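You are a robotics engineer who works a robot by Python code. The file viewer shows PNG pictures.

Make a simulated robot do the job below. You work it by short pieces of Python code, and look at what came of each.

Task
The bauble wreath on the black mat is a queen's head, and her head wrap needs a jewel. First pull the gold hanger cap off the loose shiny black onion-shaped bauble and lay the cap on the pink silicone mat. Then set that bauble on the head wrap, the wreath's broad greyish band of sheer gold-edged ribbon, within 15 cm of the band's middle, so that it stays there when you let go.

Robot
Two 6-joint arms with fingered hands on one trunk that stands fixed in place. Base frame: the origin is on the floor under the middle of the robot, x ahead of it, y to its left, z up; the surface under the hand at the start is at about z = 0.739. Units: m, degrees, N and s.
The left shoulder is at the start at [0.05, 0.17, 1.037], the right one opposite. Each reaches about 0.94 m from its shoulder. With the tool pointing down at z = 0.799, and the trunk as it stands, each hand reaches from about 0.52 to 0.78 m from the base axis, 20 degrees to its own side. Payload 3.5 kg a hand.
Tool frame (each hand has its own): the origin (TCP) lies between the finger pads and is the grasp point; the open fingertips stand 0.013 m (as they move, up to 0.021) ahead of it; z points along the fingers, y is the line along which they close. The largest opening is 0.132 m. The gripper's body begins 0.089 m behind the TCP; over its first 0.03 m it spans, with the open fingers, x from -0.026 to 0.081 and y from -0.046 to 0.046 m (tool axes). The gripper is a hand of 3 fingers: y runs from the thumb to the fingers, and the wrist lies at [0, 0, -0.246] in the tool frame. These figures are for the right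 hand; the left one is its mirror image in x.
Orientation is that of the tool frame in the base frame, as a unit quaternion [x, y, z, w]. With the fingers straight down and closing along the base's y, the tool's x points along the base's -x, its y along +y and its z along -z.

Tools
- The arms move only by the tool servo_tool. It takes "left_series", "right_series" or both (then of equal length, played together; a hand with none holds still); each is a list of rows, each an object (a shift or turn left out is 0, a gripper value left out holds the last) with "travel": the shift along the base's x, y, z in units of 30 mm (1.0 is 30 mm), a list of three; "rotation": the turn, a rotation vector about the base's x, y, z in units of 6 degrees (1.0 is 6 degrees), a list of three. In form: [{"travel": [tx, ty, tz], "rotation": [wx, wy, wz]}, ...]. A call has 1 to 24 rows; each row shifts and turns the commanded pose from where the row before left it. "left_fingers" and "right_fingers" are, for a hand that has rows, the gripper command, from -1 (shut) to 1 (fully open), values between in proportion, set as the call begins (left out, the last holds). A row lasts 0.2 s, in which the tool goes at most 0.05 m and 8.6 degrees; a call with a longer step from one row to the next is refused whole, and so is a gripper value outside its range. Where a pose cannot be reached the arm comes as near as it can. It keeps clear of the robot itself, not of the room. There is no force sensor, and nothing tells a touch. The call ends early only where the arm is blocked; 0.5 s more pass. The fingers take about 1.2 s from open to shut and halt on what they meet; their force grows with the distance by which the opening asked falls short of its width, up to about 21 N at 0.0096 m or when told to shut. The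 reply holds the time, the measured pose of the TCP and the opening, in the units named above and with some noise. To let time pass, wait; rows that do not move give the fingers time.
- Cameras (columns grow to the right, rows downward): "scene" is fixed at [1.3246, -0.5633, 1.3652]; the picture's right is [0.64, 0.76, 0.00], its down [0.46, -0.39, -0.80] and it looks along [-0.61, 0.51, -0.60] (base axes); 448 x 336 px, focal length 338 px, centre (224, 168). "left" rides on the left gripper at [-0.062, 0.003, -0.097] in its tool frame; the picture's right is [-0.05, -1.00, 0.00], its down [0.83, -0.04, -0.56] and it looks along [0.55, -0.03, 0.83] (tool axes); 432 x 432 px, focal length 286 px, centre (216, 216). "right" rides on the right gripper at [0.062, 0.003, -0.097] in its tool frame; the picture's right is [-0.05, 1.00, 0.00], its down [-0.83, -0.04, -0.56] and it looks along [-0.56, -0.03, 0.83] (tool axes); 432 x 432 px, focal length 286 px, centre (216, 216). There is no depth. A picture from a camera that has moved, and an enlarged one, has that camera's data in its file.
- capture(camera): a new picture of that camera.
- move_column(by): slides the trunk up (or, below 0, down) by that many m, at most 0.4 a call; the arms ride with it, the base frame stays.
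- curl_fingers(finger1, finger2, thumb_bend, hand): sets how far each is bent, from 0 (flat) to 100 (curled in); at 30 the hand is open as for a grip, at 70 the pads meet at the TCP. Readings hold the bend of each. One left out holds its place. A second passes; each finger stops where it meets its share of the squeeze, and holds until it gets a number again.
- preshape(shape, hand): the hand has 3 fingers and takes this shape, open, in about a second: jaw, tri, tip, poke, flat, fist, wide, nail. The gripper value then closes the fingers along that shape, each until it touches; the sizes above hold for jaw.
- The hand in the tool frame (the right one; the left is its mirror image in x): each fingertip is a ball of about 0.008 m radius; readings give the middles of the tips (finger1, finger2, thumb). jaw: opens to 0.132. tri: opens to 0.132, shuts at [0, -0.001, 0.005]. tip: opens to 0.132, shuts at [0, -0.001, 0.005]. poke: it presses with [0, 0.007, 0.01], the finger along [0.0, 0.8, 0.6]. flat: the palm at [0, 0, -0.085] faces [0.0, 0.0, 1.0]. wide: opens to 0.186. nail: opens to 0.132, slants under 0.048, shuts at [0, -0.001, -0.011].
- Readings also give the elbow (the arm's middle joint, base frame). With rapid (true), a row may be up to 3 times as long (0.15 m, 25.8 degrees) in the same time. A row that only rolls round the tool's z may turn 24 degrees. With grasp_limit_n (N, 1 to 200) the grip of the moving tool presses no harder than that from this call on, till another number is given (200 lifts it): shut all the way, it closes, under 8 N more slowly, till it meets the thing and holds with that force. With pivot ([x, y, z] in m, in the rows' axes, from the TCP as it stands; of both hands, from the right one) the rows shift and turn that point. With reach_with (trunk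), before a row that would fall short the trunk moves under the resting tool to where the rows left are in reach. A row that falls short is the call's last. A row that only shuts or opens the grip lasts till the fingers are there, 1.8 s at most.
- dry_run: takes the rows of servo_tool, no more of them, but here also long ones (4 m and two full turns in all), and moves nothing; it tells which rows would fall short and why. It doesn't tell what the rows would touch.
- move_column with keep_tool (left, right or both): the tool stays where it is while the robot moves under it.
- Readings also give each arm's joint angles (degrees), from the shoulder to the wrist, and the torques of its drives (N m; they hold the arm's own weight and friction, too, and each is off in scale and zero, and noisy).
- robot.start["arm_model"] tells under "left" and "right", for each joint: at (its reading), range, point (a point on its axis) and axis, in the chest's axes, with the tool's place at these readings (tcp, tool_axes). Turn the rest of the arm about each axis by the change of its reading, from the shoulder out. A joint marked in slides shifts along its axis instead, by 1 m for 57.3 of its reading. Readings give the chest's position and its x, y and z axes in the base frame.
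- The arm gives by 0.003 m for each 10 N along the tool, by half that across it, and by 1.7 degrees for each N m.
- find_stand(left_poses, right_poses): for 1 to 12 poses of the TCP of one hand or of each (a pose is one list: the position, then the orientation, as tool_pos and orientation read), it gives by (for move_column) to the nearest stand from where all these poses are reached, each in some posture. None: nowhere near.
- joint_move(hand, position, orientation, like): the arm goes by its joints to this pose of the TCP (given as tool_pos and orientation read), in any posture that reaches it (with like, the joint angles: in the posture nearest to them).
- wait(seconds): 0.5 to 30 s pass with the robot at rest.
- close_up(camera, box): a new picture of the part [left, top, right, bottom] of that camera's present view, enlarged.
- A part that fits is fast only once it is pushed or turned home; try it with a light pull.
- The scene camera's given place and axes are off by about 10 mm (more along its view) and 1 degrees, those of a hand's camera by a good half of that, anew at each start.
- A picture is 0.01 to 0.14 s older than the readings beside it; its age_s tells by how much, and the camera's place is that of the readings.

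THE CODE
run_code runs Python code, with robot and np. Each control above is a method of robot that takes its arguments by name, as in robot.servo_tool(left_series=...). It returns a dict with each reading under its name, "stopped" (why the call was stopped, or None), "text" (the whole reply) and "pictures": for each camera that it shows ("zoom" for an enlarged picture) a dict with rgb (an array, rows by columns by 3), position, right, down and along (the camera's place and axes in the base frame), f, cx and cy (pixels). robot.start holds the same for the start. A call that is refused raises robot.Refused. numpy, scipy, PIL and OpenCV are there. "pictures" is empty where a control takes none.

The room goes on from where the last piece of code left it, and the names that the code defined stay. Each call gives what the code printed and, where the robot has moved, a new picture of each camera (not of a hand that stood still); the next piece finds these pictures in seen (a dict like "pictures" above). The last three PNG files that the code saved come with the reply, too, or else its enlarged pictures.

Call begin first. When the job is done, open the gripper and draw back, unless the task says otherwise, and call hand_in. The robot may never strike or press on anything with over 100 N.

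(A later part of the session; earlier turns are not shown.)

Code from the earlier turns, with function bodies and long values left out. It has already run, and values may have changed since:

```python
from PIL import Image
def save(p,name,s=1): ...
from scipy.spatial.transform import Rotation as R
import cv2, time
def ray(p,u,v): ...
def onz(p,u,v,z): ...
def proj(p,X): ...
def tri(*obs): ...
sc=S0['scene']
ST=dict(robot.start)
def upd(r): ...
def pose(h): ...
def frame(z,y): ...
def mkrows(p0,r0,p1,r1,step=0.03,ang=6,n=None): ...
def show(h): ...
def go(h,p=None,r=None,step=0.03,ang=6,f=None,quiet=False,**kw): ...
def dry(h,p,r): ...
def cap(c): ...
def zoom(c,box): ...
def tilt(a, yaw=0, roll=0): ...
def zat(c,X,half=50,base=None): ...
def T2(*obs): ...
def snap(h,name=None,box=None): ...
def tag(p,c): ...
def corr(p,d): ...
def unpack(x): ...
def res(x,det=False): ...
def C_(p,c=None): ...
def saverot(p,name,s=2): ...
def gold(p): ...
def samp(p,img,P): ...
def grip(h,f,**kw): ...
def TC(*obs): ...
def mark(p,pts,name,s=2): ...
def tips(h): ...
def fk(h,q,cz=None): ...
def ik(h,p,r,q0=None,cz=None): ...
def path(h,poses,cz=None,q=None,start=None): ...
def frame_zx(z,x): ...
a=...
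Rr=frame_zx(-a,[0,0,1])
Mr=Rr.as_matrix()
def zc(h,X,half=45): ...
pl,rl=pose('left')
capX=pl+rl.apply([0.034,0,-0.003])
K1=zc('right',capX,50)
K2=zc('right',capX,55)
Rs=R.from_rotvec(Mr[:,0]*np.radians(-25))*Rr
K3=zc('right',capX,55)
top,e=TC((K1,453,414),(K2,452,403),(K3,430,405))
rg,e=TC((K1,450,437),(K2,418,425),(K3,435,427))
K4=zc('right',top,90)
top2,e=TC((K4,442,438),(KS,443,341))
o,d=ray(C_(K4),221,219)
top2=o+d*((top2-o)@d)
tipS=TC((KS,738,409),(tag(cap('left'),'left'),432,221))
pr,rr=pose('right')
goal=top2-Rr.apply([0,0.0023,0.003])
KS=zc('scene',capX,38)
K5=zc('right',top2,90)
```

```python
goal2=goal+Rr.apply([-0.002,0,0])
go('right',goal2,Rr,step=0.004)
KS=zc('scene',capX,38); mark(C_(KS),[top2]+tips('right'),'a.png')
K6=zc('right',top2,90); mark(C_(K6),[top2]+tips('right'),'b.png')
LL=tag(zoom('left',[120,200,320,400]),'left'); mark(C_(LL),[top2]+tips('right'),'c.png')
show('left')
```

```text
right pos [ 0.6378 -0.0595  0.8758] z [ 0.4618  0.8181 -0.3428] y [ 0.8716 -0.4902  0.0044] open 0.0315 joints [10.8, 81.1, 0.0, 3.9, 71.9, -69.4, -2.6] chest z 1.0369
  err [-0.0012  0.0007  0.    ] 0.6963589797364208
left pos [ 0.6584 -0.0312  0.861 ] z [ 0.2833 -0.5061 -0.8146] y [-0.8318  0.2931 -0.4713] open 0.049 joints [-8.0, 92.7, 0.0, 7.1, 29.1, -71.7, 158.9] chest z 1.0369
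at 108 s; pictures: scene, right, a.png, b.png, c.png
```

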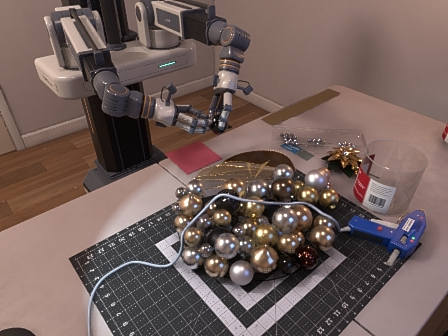

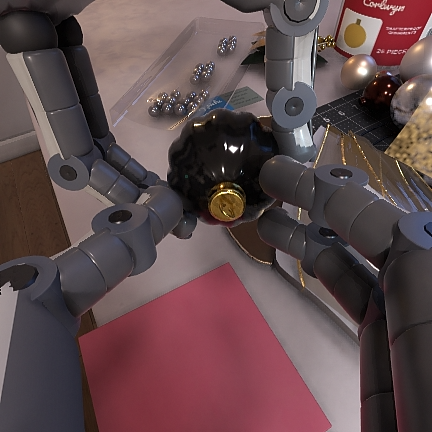

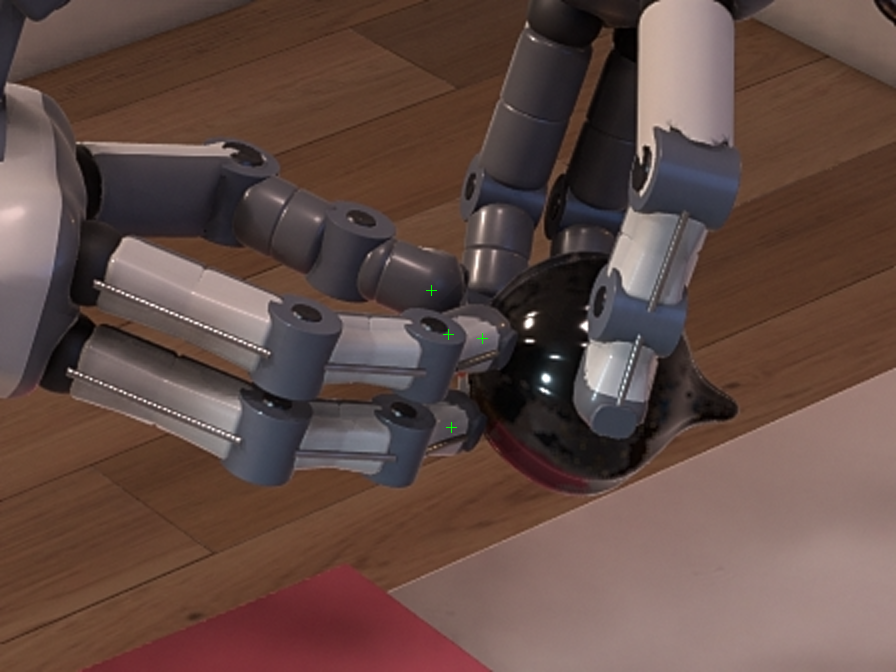

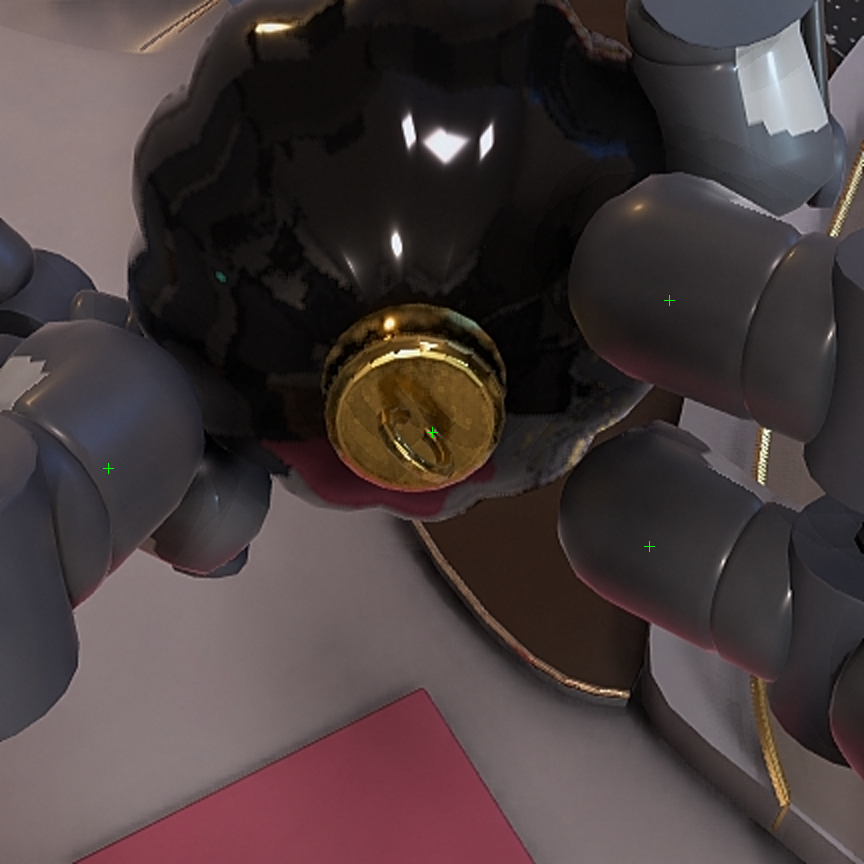

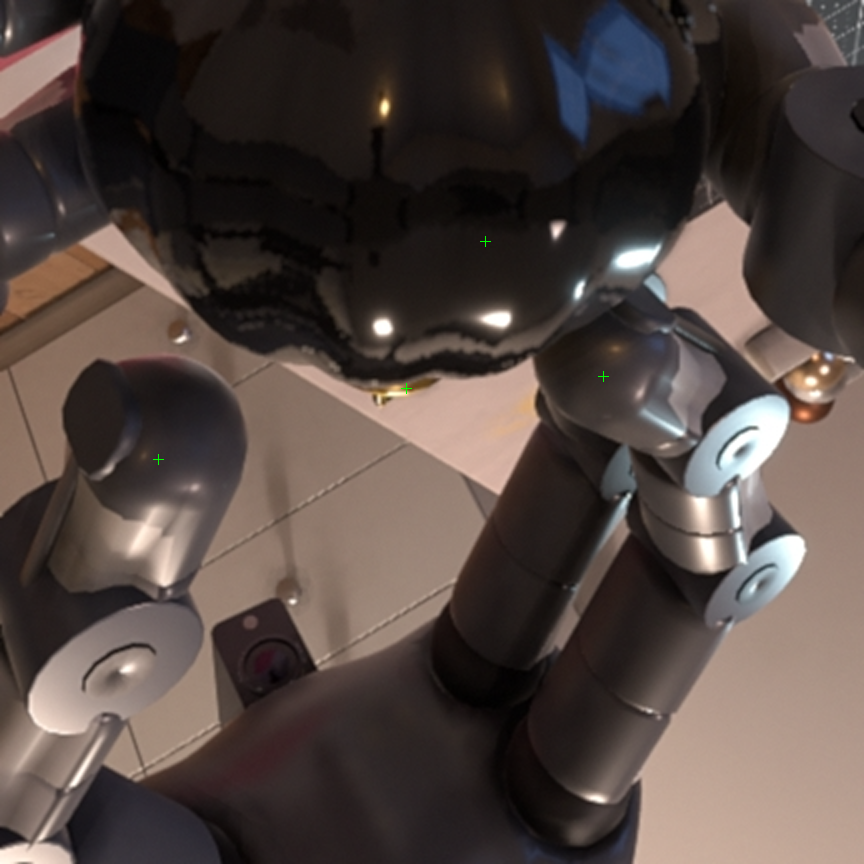

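```python
grip('left',-1,grasp_limit_n=13)
def rel(h,d,n=1,rot=(0,0,0),**kw):
    rows=[{'travel':list(map(float,np.array(d)/n/0.03)),'rotation':list(map(float,np.array(rot)/n/6))}]*n
    r=upd(robot.servo_tool(**{h+'_series':rows},**kw)); return r
rel('right',-a*0.001); show('right')
grip('right',-1,grasp_limit_n=6)
grip('right',-1,grasp_limit_n=12)
KS=zc('scene',capX,38); mark(C_(KS),[top2]+tips('right'),'a.png')
K7=zc('right',top2,90); mark(C_(K7),[top2]+tips('right'),'b.png')
print(ST['left_joint torques'],ST['right_joint torques'],ST['left_fingertips'])
```

```text
left -1 open 0.0484 bend [55.0, 56.0, 55.0] tips [[-0.013, 0.0332, 0.0046], [0.0118, 0.0312, 0.0043], [0.0, -0.0336, 0.0027]]
right pos [ 0.6396 -0.0574  0.876 ] z [ 0.4618  0.8181 -0.3428] y [ 0.8716 -0.4902  0.0044] open 0.0315 joints [10.7, 81.0, 0.0, 3.9, 71.9, -69.3, -2.6] chest z 1.0369
right -1 open 0.0001 bend [72.0, 71.0, 70.0] tips [[0.012, 0.0023, 0.0049], [-0.0116, 0.0052, 0.0052], [0.0002, -0.0056, 0.0025]]
right -1 open 0.0001 bend [72.0, 72.0, 70.0] tips [[0.0121, 0.0014, 0.0039], [-0.0121, 0.0032, 0.0046], [0.0004, -0.0039, 0.0028]]
[0.27, 13.26, -0.28, 1.22, 0.46, 0.22, -0.19] [-0.41, 12.69, 0.57, -5.14, 0.61, -0.06, 0.08] [[-0.0123, 0.0022, 0.0039], [0.012, 0.0019, 0.0045], [-0.0003, -0.004, 0.0021]]
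at 113 s; pictures: scene, right, left, a.png, b.png
```

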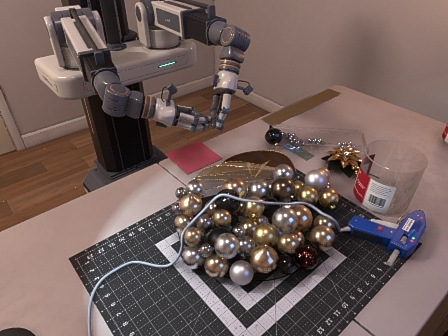

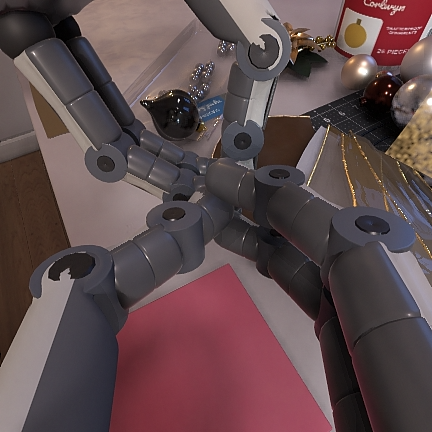

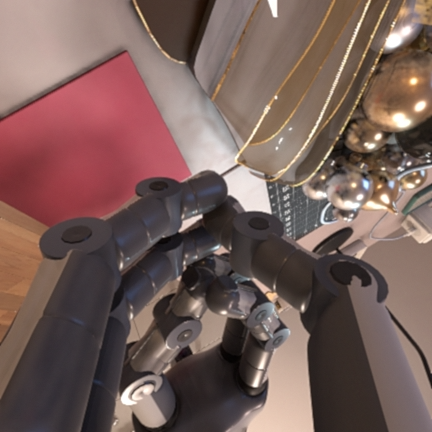

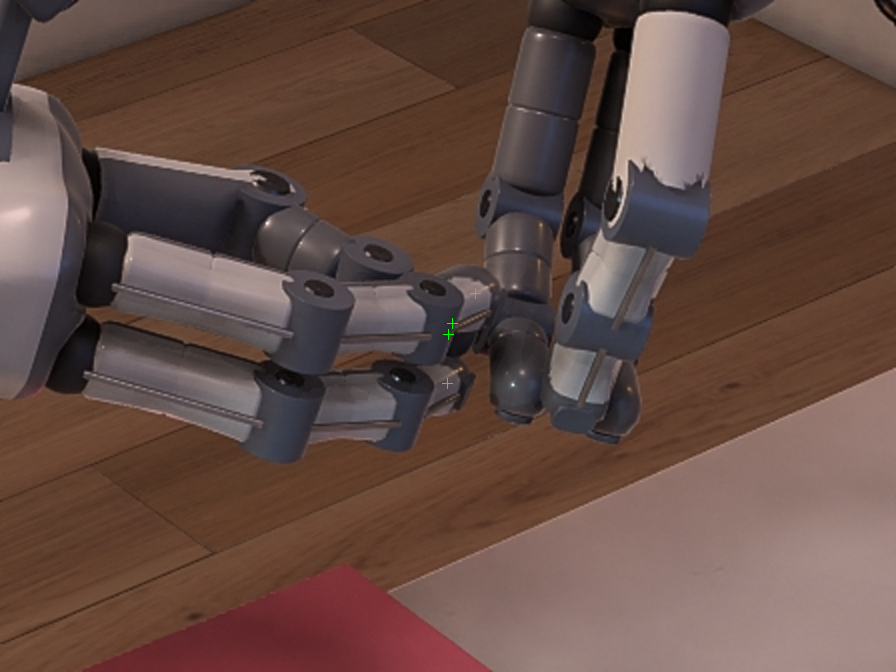

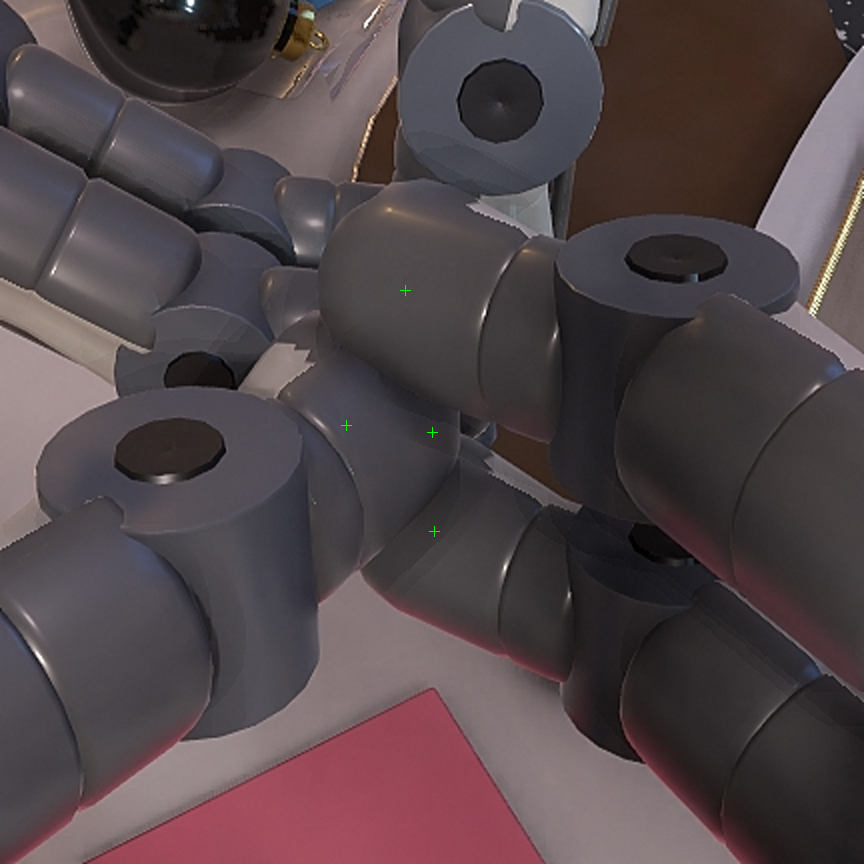

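```python
s1=zoom('scene',[245,110,320,166]); save(s1,'a.png',2)
rel('right',a*0.07,n=3)
grip('left',0.25,grasp_limit_n=9)
grip('right',-0.3)
s2=zoom('scene',[245,110,320,166]); save(s2,'b.png',2)
print(onz(C_(sc,'scene'),273,136,0.77))
```

```text
left 0.25 open 0.0802 bend [45.0, 45.0, 47.0] tips [[-0.0116, 0.0491, 0.005], [0.0116, 0.0488, 0.0049], [-0.0001, -0.0498, 0.0038]]
right -0.3 open 0.0455 bend [56.0, 56.0, 56.0] tips [[0.0131, 0.0306, 0.005], [-0.0118, 0.0312, 0.005], [0.0002, -0.0328, 0.0037]]
[0.707  0.1574 0.77  ]
at 116 s; pictures: scene, right, left, a.png, b.png
```

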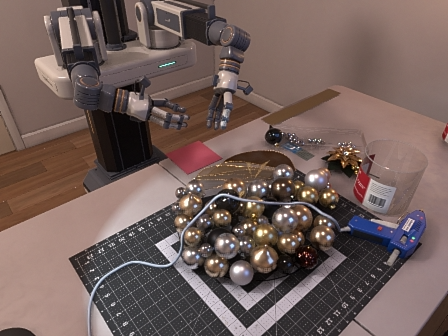

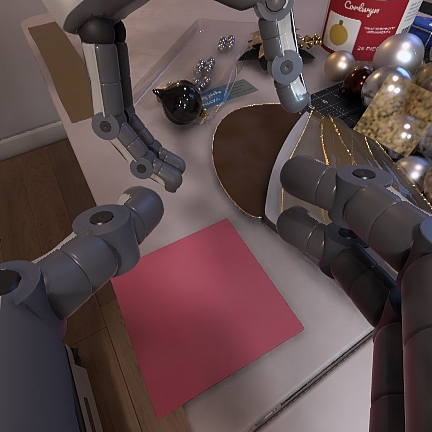

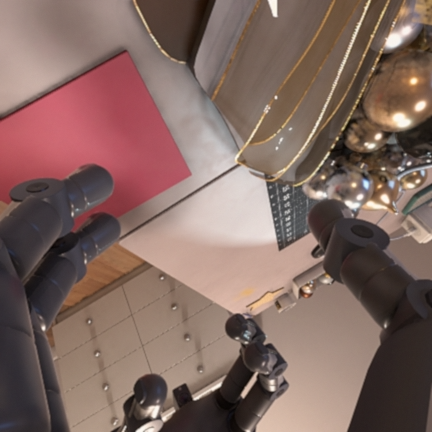

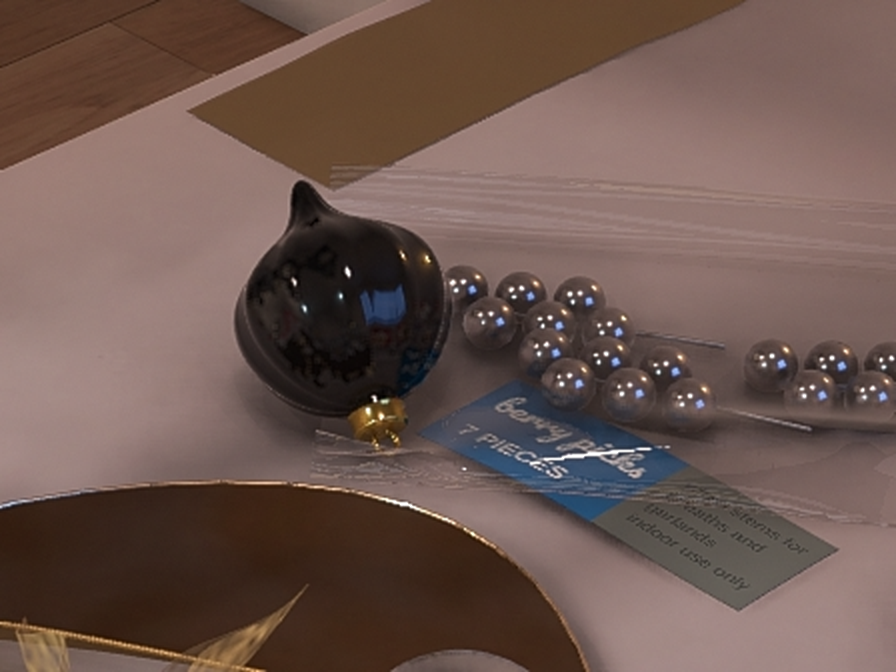

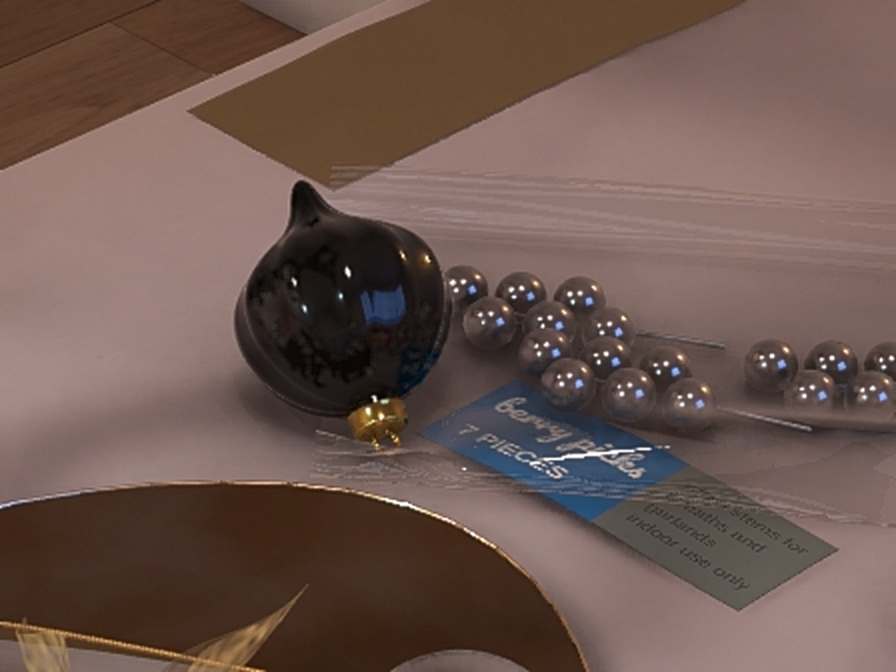

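```python
go('right',[0.58,-0.19,0.93],Rr)
B=np.array([0.705,0.16,0.767])
R1=tilt(40,-45)
print(np.round(path('left',[([0.66,0.10,0.92],R1),(B+R1.apply([0,0,-0.12]),R1)]),0))
go('left',[0.66,0.10,0.92],R1,ang=7,f=1)
go('left',B+R1.apply([0,0,-0.12]),R1)
snap('left');N1=zc('left',B,65);save(N1,'a.png',2)
R2=tilt(45,0)
go('left',B+R2.apply([0,0,-0.12]),R2)
snap('left');N2=zc('left',B,65);save(N2,'b.png',2)
R3=tilt(0,-45)
go('left',B+R3.apply([0.02,0,-0.12]),R3)
snap('left');N3=zc('left',B,65);save(N3,'c.png',2)
NS=tag(s2,'scene')
```

```text
right pos [ 0.5811 -0.1905  0.9295] z [ 0.4697  0.8141 -0.3414] y [ 0.8648 -0.502  -0.0072] open 0.0459 joints [28.1, 87.3, 0.0, 2.8, 70.1, -87.2, -1.6] chest z 1.0369
  err [ 0.0011 -0.0005 -0.0005] 0.4359397755654764
[[ -7.  94.   0.   7.  28. -73. 140.]
 [ -5.  95.   0.   6.  26. -73. 120.]
 [ -3.  96.   0.   6.  26. -73. 101.]
 [ -1.  97.   0.   5.  27. -72.  80.]
 [  2.  97.   0.   5.  29. -72.  59.]
 [  5.  98.   0.   5.  31. -72.  37.]
 [  7.  97.   0.   5.  32. -73.  35.]
 [  9.  96.   0.   5.  33. -73.  32.]
 [ 11.  95.   0.   5.  34. -73.  30.]
 [ 14.  93.   0.   5.  35. -73.  27.]
 [ 16.  92.   0.   5.  36. -74.  25.]
 [ 18.  91.   0.   5.  37. -74.  22.]]
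left pos [0.6623 0.1008 0.9198] z [ 0.4519 -0.4579 -0.7656] y [ 0.705   0.7091 -0.008 ] open 0.1313 joints [4.9, 98.2, 0.0, 4.9, 31.3, -72.7, 37.8] chest z 1.0369
  err [ 0.0023  0.0008 -0.0002] 0.48817098332836106
left pos [0.648  0.2151 0.8586] z [ 0.4573 -0.4539 -0.7648] y [ 0.7033  0.7109 -0.0013] open 0.1313 joints [17.9, 91.3, 0.0, 5.1, 36.6, -73.9, 22.4] chest z 1.0369
  err [-0.0025  0.0006 -0.0003] 0.3342937789047549
left pos [0.6327 0.1794 0.8555] z [ 0.6482 -0.1894 -0.7375] y [0.2895 0.9571 0.0087] open 0.1313 joints [7.5, 90.0, 0.0, 0.2, 20.3, -51.6, 58.5] chest z 1.0369
  err [0.0126 0.0194 0.0036] 17.0141860520145
left pos [0.6919 0.1736 0.8852] z [ 0.0082 -0.0012 -1.    ] y [0.7043 0.7099 0.0049] open 0.1313 joints [0.4, 98.6, 0.0, 12.9, 0.2, -98.1, 44.8] chest z 1.0369
  err [ 0.001  -0.0005 -0.0018] 0.5241219637466575
at 126 s; pictures: scene, right, left, a.png, b.png, c.png
```

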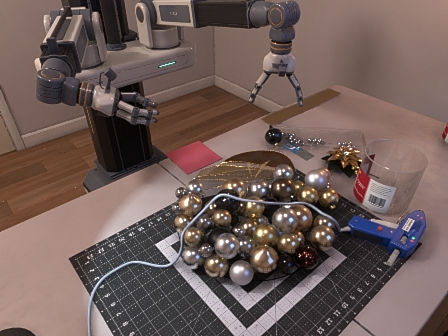

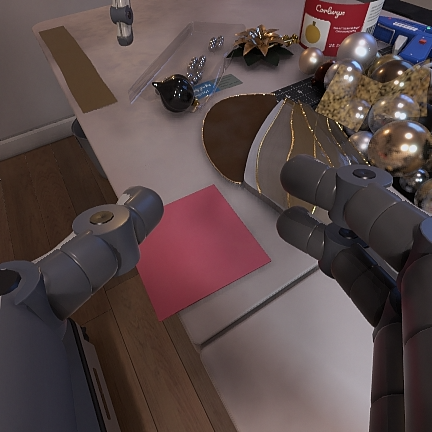

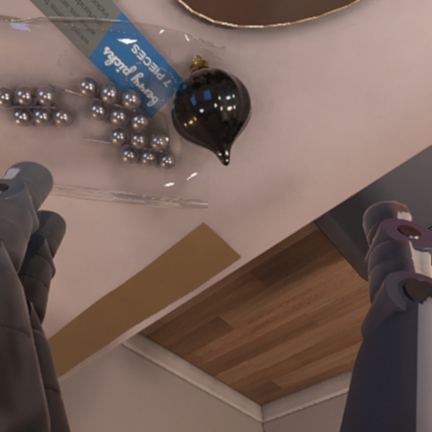

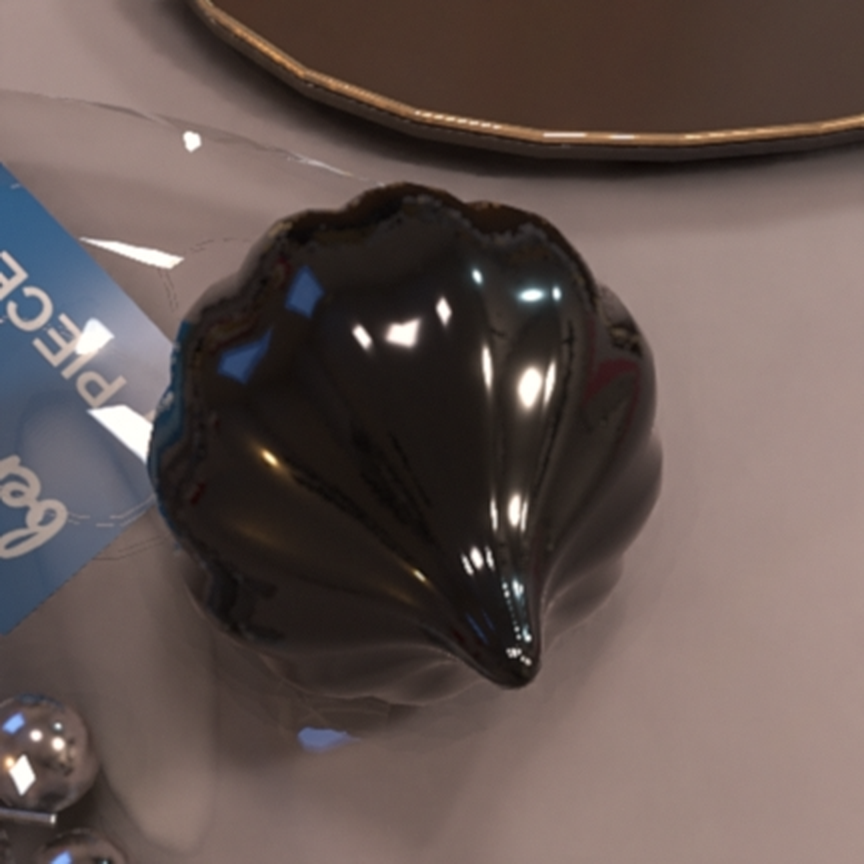

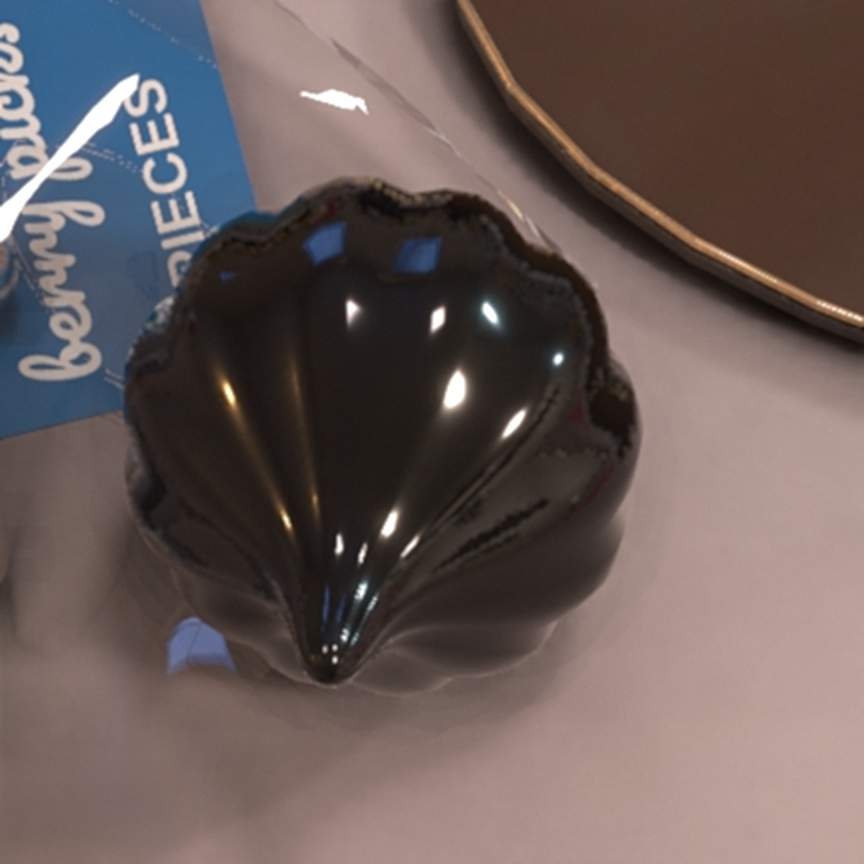

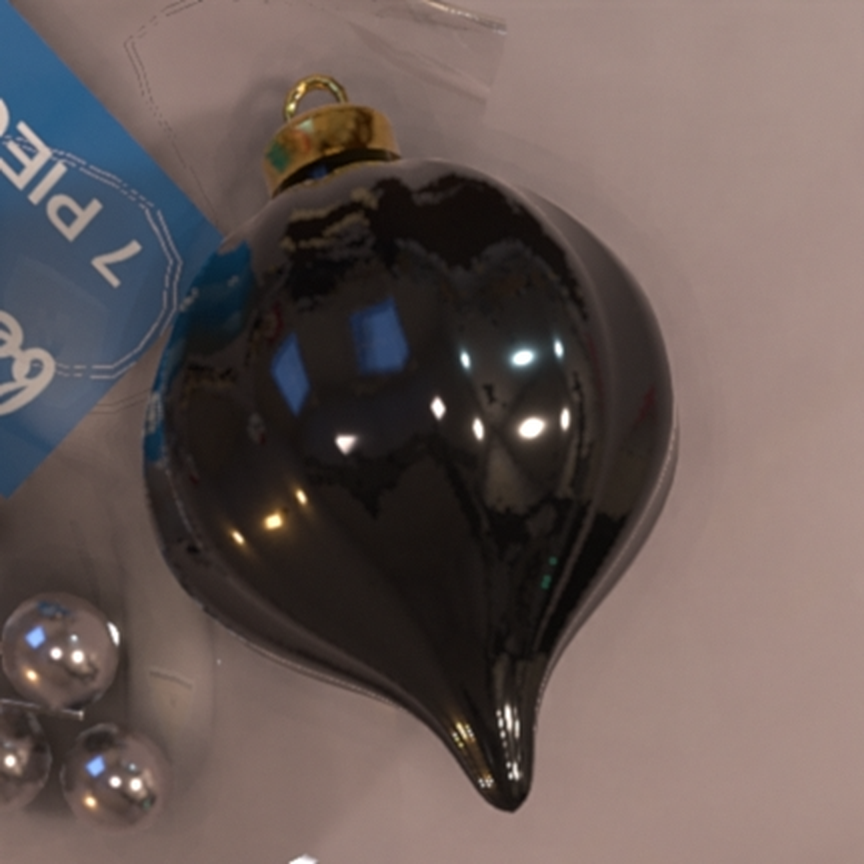

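```python
N4=zc('right',B,40);save(N4,'a.png',2)
tp,e=TC((N1,518,678),(N2,330,675),(N3,510,806),(NS,301,186));print('tip',tp,e)
ce,e=TC((N1,406,440),(N2,383,433),(N3,410,430),(NS,343,315));print('cen',ce,e)
print(TC((N3,313,76),(NS,384,449)),TC((N3,331,148),(NS,378,417)))
ax=ce-tp;print(np.linalg.norm(ax),ax/np.linalg.norm(ax))
for uv in ((60,650),(115,778)): print(onz(C_(N3),uv[0]/2,uv[1]/2,0.747))
print([w/2/K['f']*np.linalg.norm(ce-C_(K)['position']) for K,w in ((N1,515),(N2,515),(N3,535))])
```

```text
tip [0.6729 0.1781 0.7865] [0.0005887171824892273, 0.0013086874501167865, 0.0008086995239945666, 0.0002290344957388922]
cen [0.7064 0.1632 0.7661] [0.0005384358811327837, 0.0023112283584386002, 0.0013599708542270706, 0.0008920471458336374]
(array([0.7381, 0.1475, 0.7454]), [0.00038742566035359624, 0.00038742566035358605]) (array([0.732 , 0.1505, 0.7514]), [0.0001359203417420524, 0.0001359203417418963])
0.04193157828359 [ 0.7976 -0.3551 -0.4876]
[0.7138 0.2162 0.747 ]
[0.6973 0.2237 0.747 ]
[np.float64(0.0625239247988154), np.float64(0.06214510193089078), np.float64(0.06327864006520233)]
at 126 s; pictures: a.png
```

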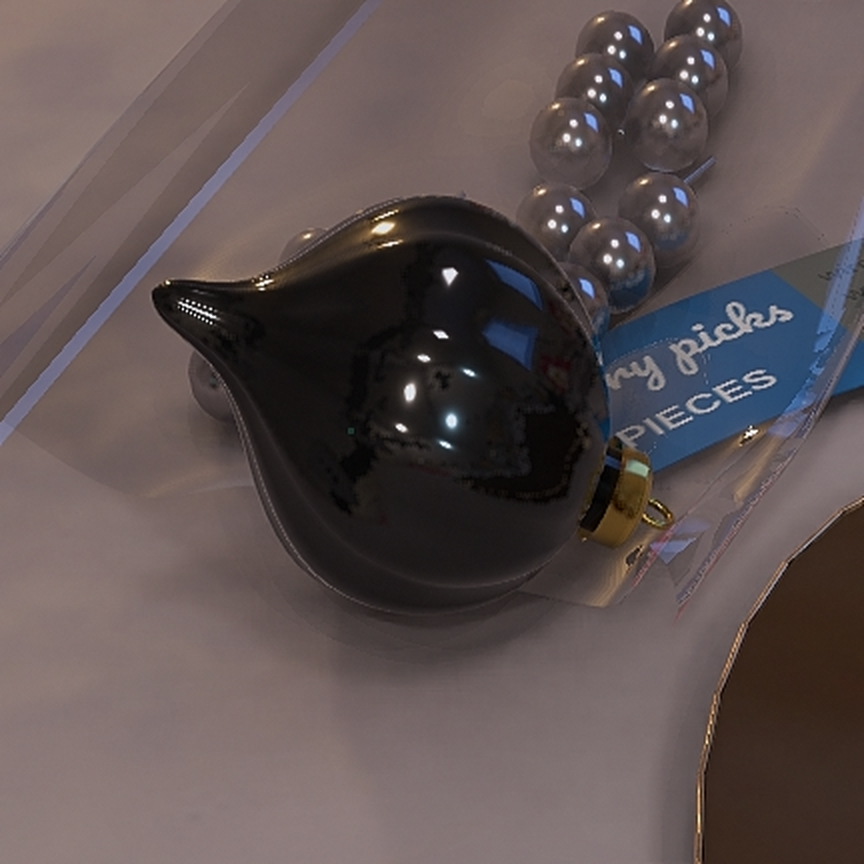

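```python
Bc=np.array([0.7065,0.163,0.7668]);rg=np.array([0.7381,0.1475,0.7454])
Rg=tilt(-6,-25);zg=Rg.as_matrix()[:,2]
print(np.round(path('left',[(Bc-0.06*zg,Rg),(Bc,Rg)]),1)[[5,-1]])
go('left',Bc-0.07*zg,Rg,f=0.15,step=0.015)
go('left',Bc-0.045*zg,Rg,step=0.012)
p=snap('left'); mark(C_(p),[Bc,tp,rg]+tips('left'),'a.png')
N5=zc('right',Bc,50);mark(C_(N5),[Bc,tp,rg]+tips('left'),'b.png')
```

```text
[[ -1.7  92.8   0.   15.2  -2.4 -98.3  66.4]
 [ -1.5  87.8   0.   14.9  -2.4 -93.3  66.4]]
left pos [0.7128 0.1598 0.8374] z [-0.097   0.042  -0.9944] y [ 0.424   0.9057 -0.0031] open 0.0801 joints [-1.7, 93.9, 0.0, 15.3, -2.4, -99.4, 66.4] chest z 1.0369
  err [-0.0003 -0.0001  0.001 ] 0.20655436947726702
left pos [0.7097 0.1611 0.8113] z [-0.097   0.0422 -0.9944] y [ 0.4261  0.9047 -0.0032] open 0.076 joints [-1.6, 91.8, 0.0, 15.1, -2.4, -97.3, 66.3] chest z 1.0369
  err [-0.0011  0.0001 -0.0003] 0.29666369194441644
at 129 s; pictures: scene, left, a.png, b.png
```

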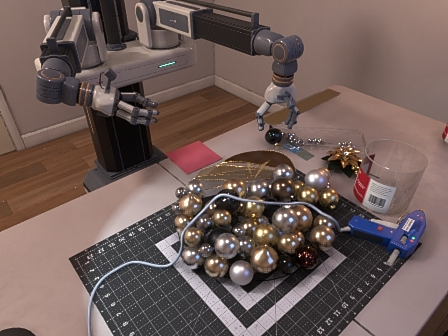

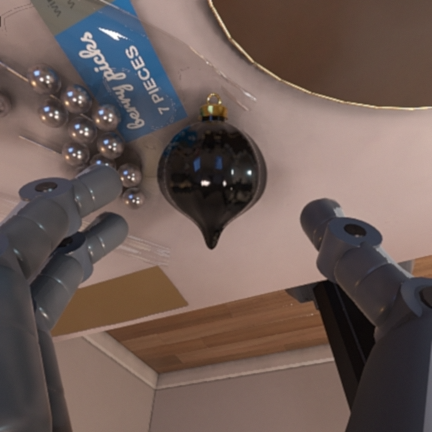

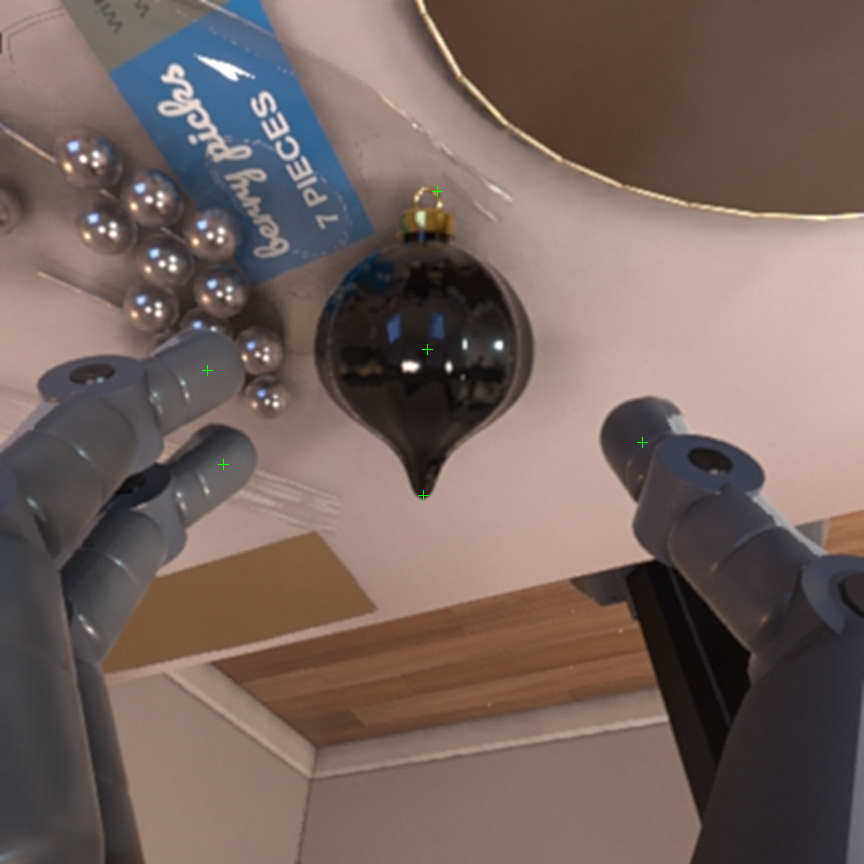

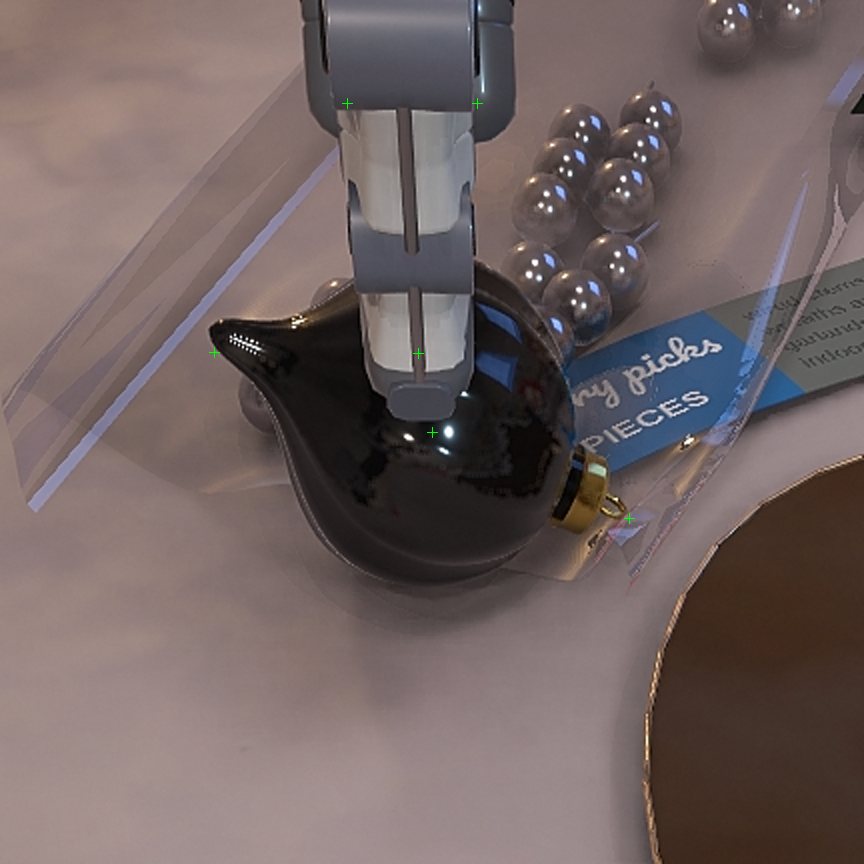

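```python
hd=np.array([0.906,-0.423,0]);G=Bc-0.0015*hd-0.003*zg
go('left',G-0.015*zg,Rg,step=0.01)
go('left',G,Rg,step=0.005)
p=snap('left'); mark(C_(p),[Bc,tp,rg]+tips('left'),'a.png')
N6=zc('right',Bc,50);mark(C_(N6),[Bc,tp,rg]+tips('left'),'b.png')
N7=zc('scene',Bc,38);mark(C_(N7),[Bc,tp,rg]+tips('left'),'c.png')
```

```text
left pos [0.7075 0.1633 0.7831] z [-0.097   0.0422 -0.9944] y [ 0.4261  0.9047 -0.0032] open 0.0761 joints [-1.5, 89.4, 0.0, 14.8, -2.4, -94.9, 66.2] chest z 1.0369
  err [ 0.0007  0.0005 -0.0016] 0.29666369194441644
left pos [0.7048 0.1638 0.7717] z [-0.0916  0.0486 -0.9946] y [0.4169 0.9089 0.006 ] open 0.0761 joints [-1.5, 88.4, 0.0, 14.7, -2.7, -93.7, 66.9] chest z 1.0369
  err [-0.0006  0.0003  0.0019] 0.5020760772549238
at 131 s; pictures: scene, left, a.png, b.png, c.png
```

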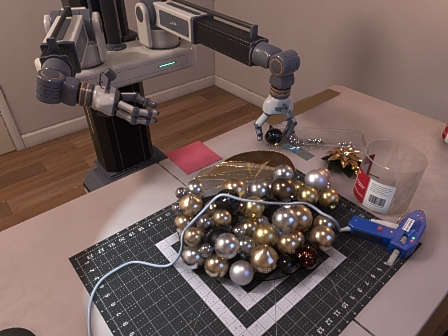

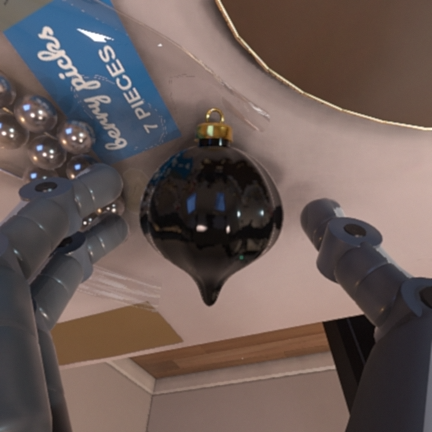

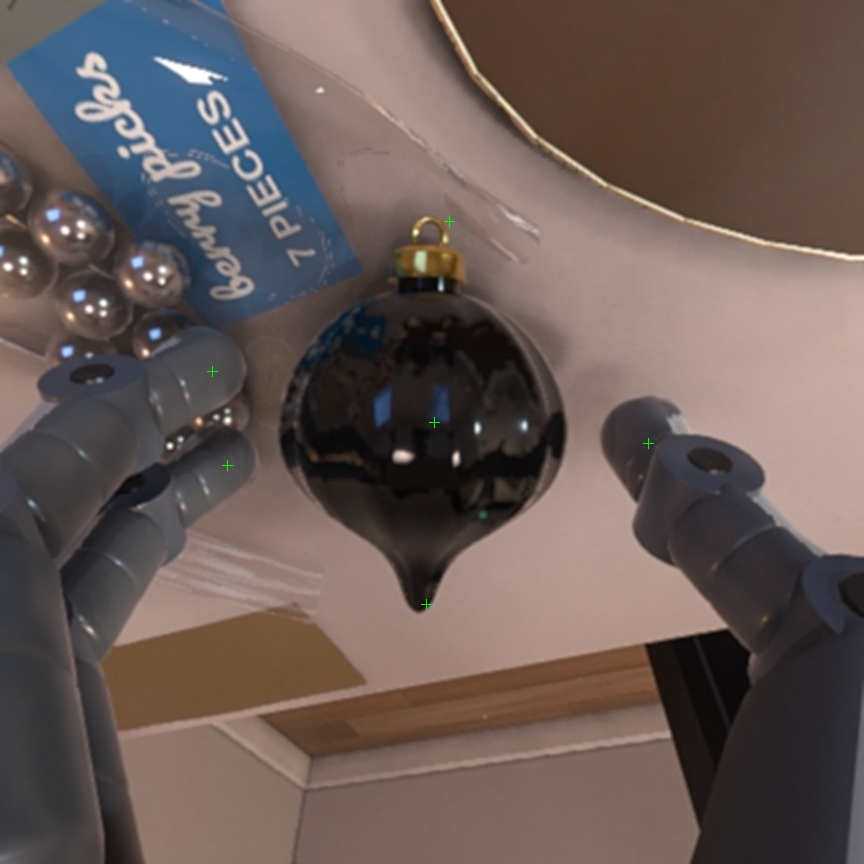

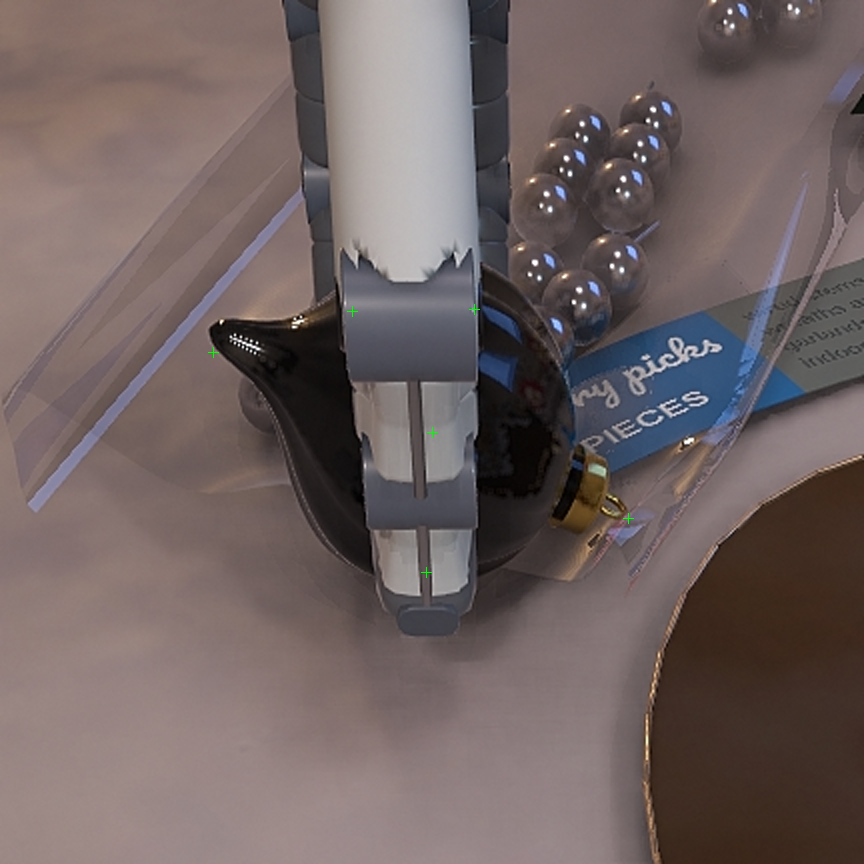

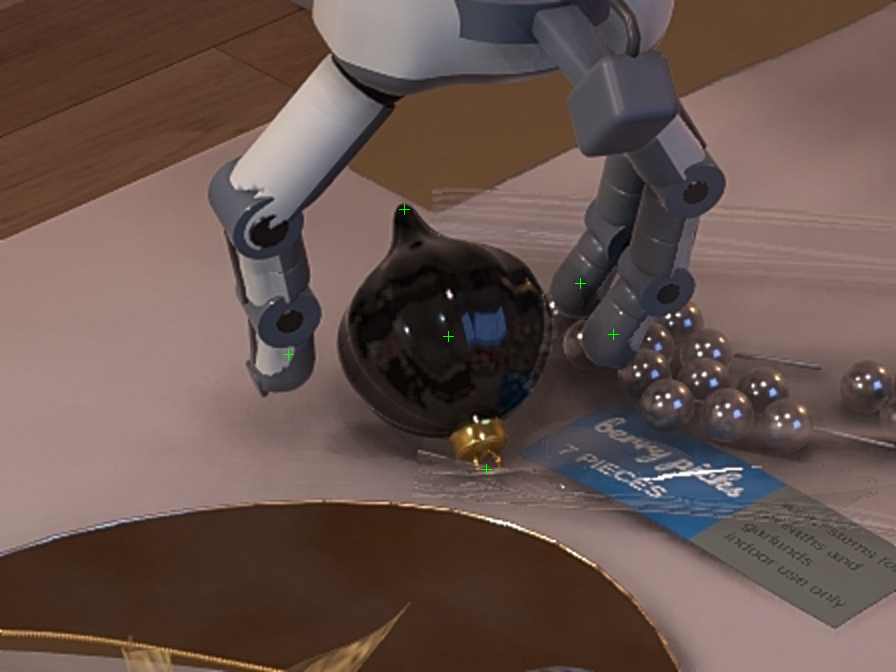

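```python
def strip(ps,name,s=1,cols=None):
    ims=[cv2.resize(np.asarray(p['rgb']).astype(np.uint8),None,fx=s,fy=s,interpolation=cv2.INTER_CUBIC) for p in ps]
    cols=cols or len(ims)
    while len(ims)%cols: ims.append(np.zeros_like(ims[0]))
    Image.fromarray(np.vstack([np.hstack(ims[i:i+cols]) for i in range(0,len(ims),cols)])).save(name)
BOX=[100,90,330,320]
ps=[zoom('left',BOX)]
for F in (4,9,13):
    grip('left',-1,grasp_limit_n=F); upd(robot.wait(seconds=1.0)); print(ST['left_opening'],ST['left_fingertips'])
    ps.append(zoom('left',BOX))
strip(ps,'a.png',1.25,2)
N7=zc('scene',Bc,38);mark(C_(N7),[Bc,tp,rg]+tips('left'),'c.png')
```

```text
left -1 open 0.0531 bend [54.0, 54.0, 54.0] tips [[-0.0122, 0.0355, 0.0051], [0.0119, 0.0336, 0.0055], [0.0003, -0.036, 0.0045]]
0.0525 [[-0.0122, 0.0355, 0.0051], [0.0119, 0.0336, 0.0055], [0.0003, -0.036, 0.0045]]
left -1 open 0.052 bend [54.0, 55.0, 54.0] tips [[-0.0122, 0.0355, 0.0051], [0.0119, 0.0336, 0.0055], [0.0006, -0.0348, 0.0047]]
0.0517 [[-0.0122, 0.0355, 0.0051], [0.012, 0.0324, 0.0052], [0.0003, -0.0344, 0.0036]]
left -1 open 0.051 bend [54.0, 55.0, 55.0] tips [[-0.0114, 0.034, 0.0049], [0.012, 0.0324, 0.0052], [0.0003, -0.0344, 0.0036]]
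0.0511 [[-0.0114, 0.034, 0.0049], [0.012, 0.0324, 0.0052], [0.0003, -0.0344, 0.0036]]
at 136 s; pictures: scene, left, a.png, c.png
```

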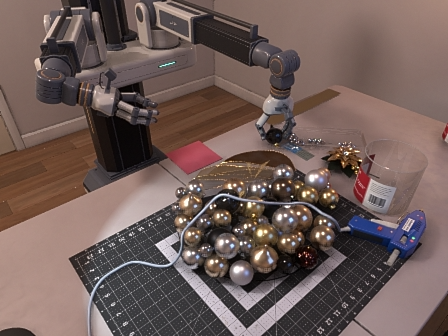

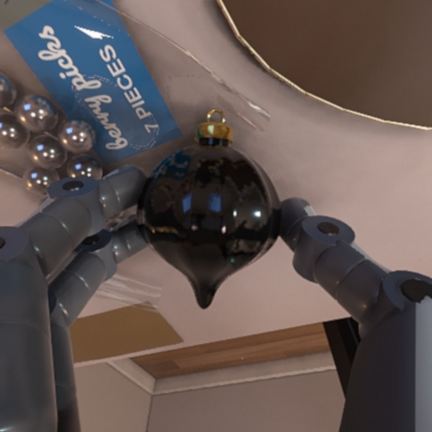

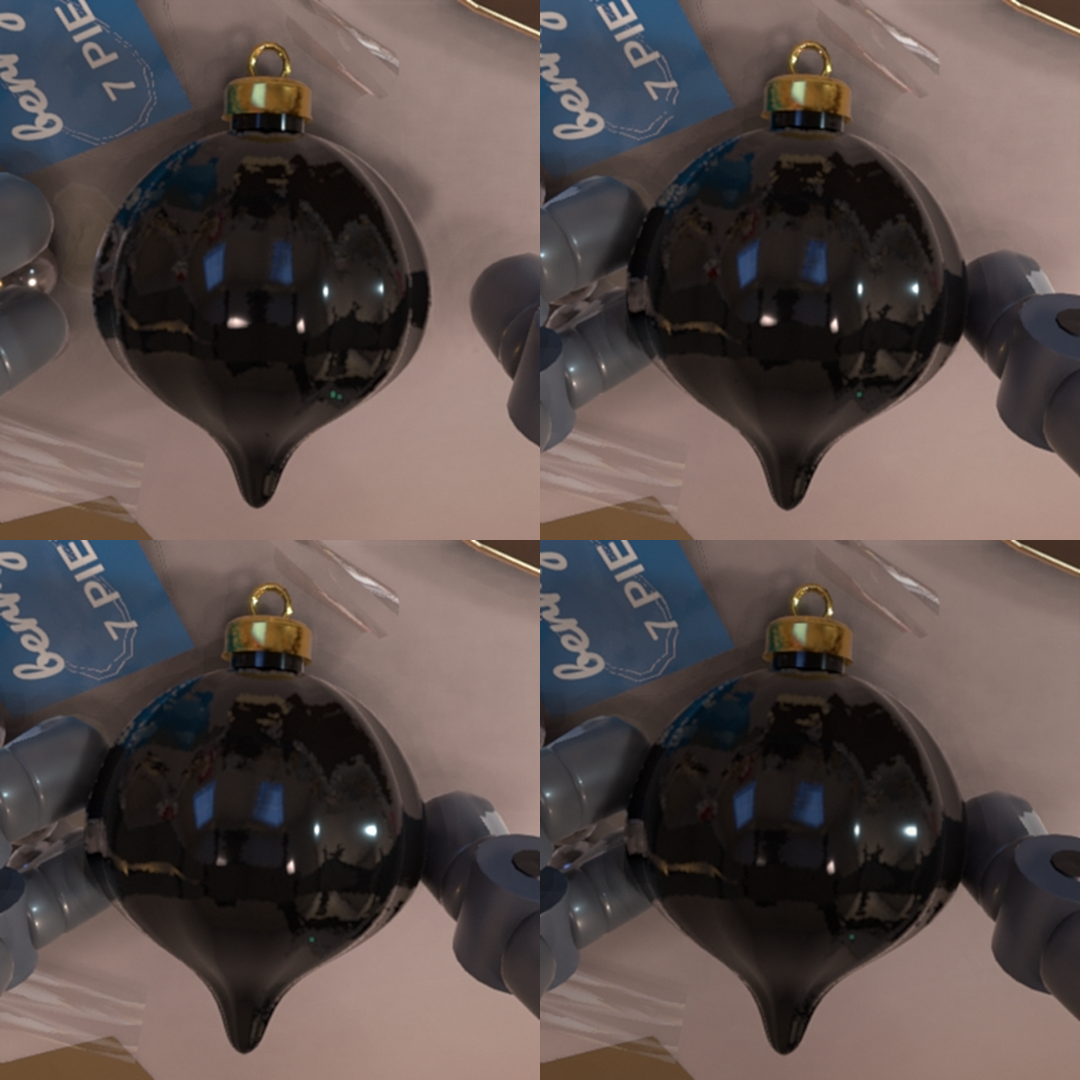

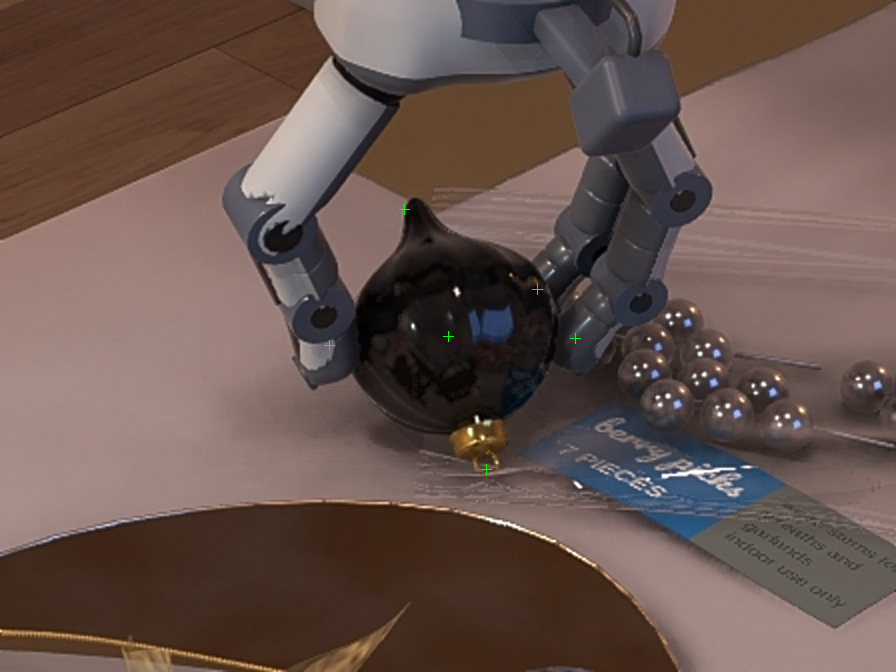

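```python
p0,r0=pose('left')
go('left',p0+[-0.005,-0.005,0.03],Rg,step=0.008); print(ST['left_fingertips'])
ps=[zoom('left',BOX)]
RL=tilt(68,-90);PW=np.array([0.64,0.04,0.80])
print(np.round(path('left',[([0.66,0.10,0.80],tilt(10,-60)),(PW,RL),(PW-[0,0,0.027],RL)]),0)[[2,5,8,11,17]])
go('left',[0.66,0.10,0.80],tilt(10,-60),step=0.015,ang=5)
go('left',PW,RL,step=0.015,ang=5); print(ST['left_fingertips'])
ps.append(zoom('left',BOX)); strip(ps,'a.png',1.25)
Q=zc('scene',PW,45);save(Q,'b.png',2)
```

```text
left pos [0.7    0.1585 0.802 ] z [-0.0985  0.0444 -0.9941] y [ 0.424   0.9056 -0.0016] open 0.0511 joints [-1.9, 91.0, 0.0, 14.5, -2.4, -96.6, 66.6] chest z 1.0369
  err [ 0.0002 -0.0006  0.0004] 0.23943971991255156
[[-0.0114, 0.034, 0.0049], [0.012, 0.0324, 0.0052], [0.0003, -0.0344, 0.0036]]
[[ -3.  91.   0.  12.   2. -90.  50.]
 [ -3.  90.   0.  10.   8. -85.  33.]
 [  5.  85.   0.   9.  39. -83.   7.]
 [ 10.  76.   0.  11.  66. -93. -16.]
 [ 10.  74.   0.  12.  66. -93. -18.]]
left pos [0.6601 0.0995 0.7989] z [ 0.0911 -0.1533 -0.984 ] y [0.8635 0.5044 0.0013] open 0.051 joints [-3.1, 90.6, 0.0, 9.6, 8.5, -84.9, 33.1] chest z 1.0369
  err [ 0.0001 -0.0005 -0.0011] 0.40467436810386487
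left pos [0.6406 0.041  0.8017] z [ 0.0031 -0.9267 -0.3759] y [1.     0.0028 0.0016] open 0.0507 joints [9.5, 76.6, 0.0, 11.1, 66.3, -93.4, -16.1] chest z 1.0369
  err [0.0006 0.001  0.0017] 0.19826545546526964
[[-0.0114, 0.034, 0.0049], [0.012, 0.0324, 0.0052], [0.0003, -0.0344, 0.0036]]
at 142 s; pictures: scene, left, a.png, b.png
```

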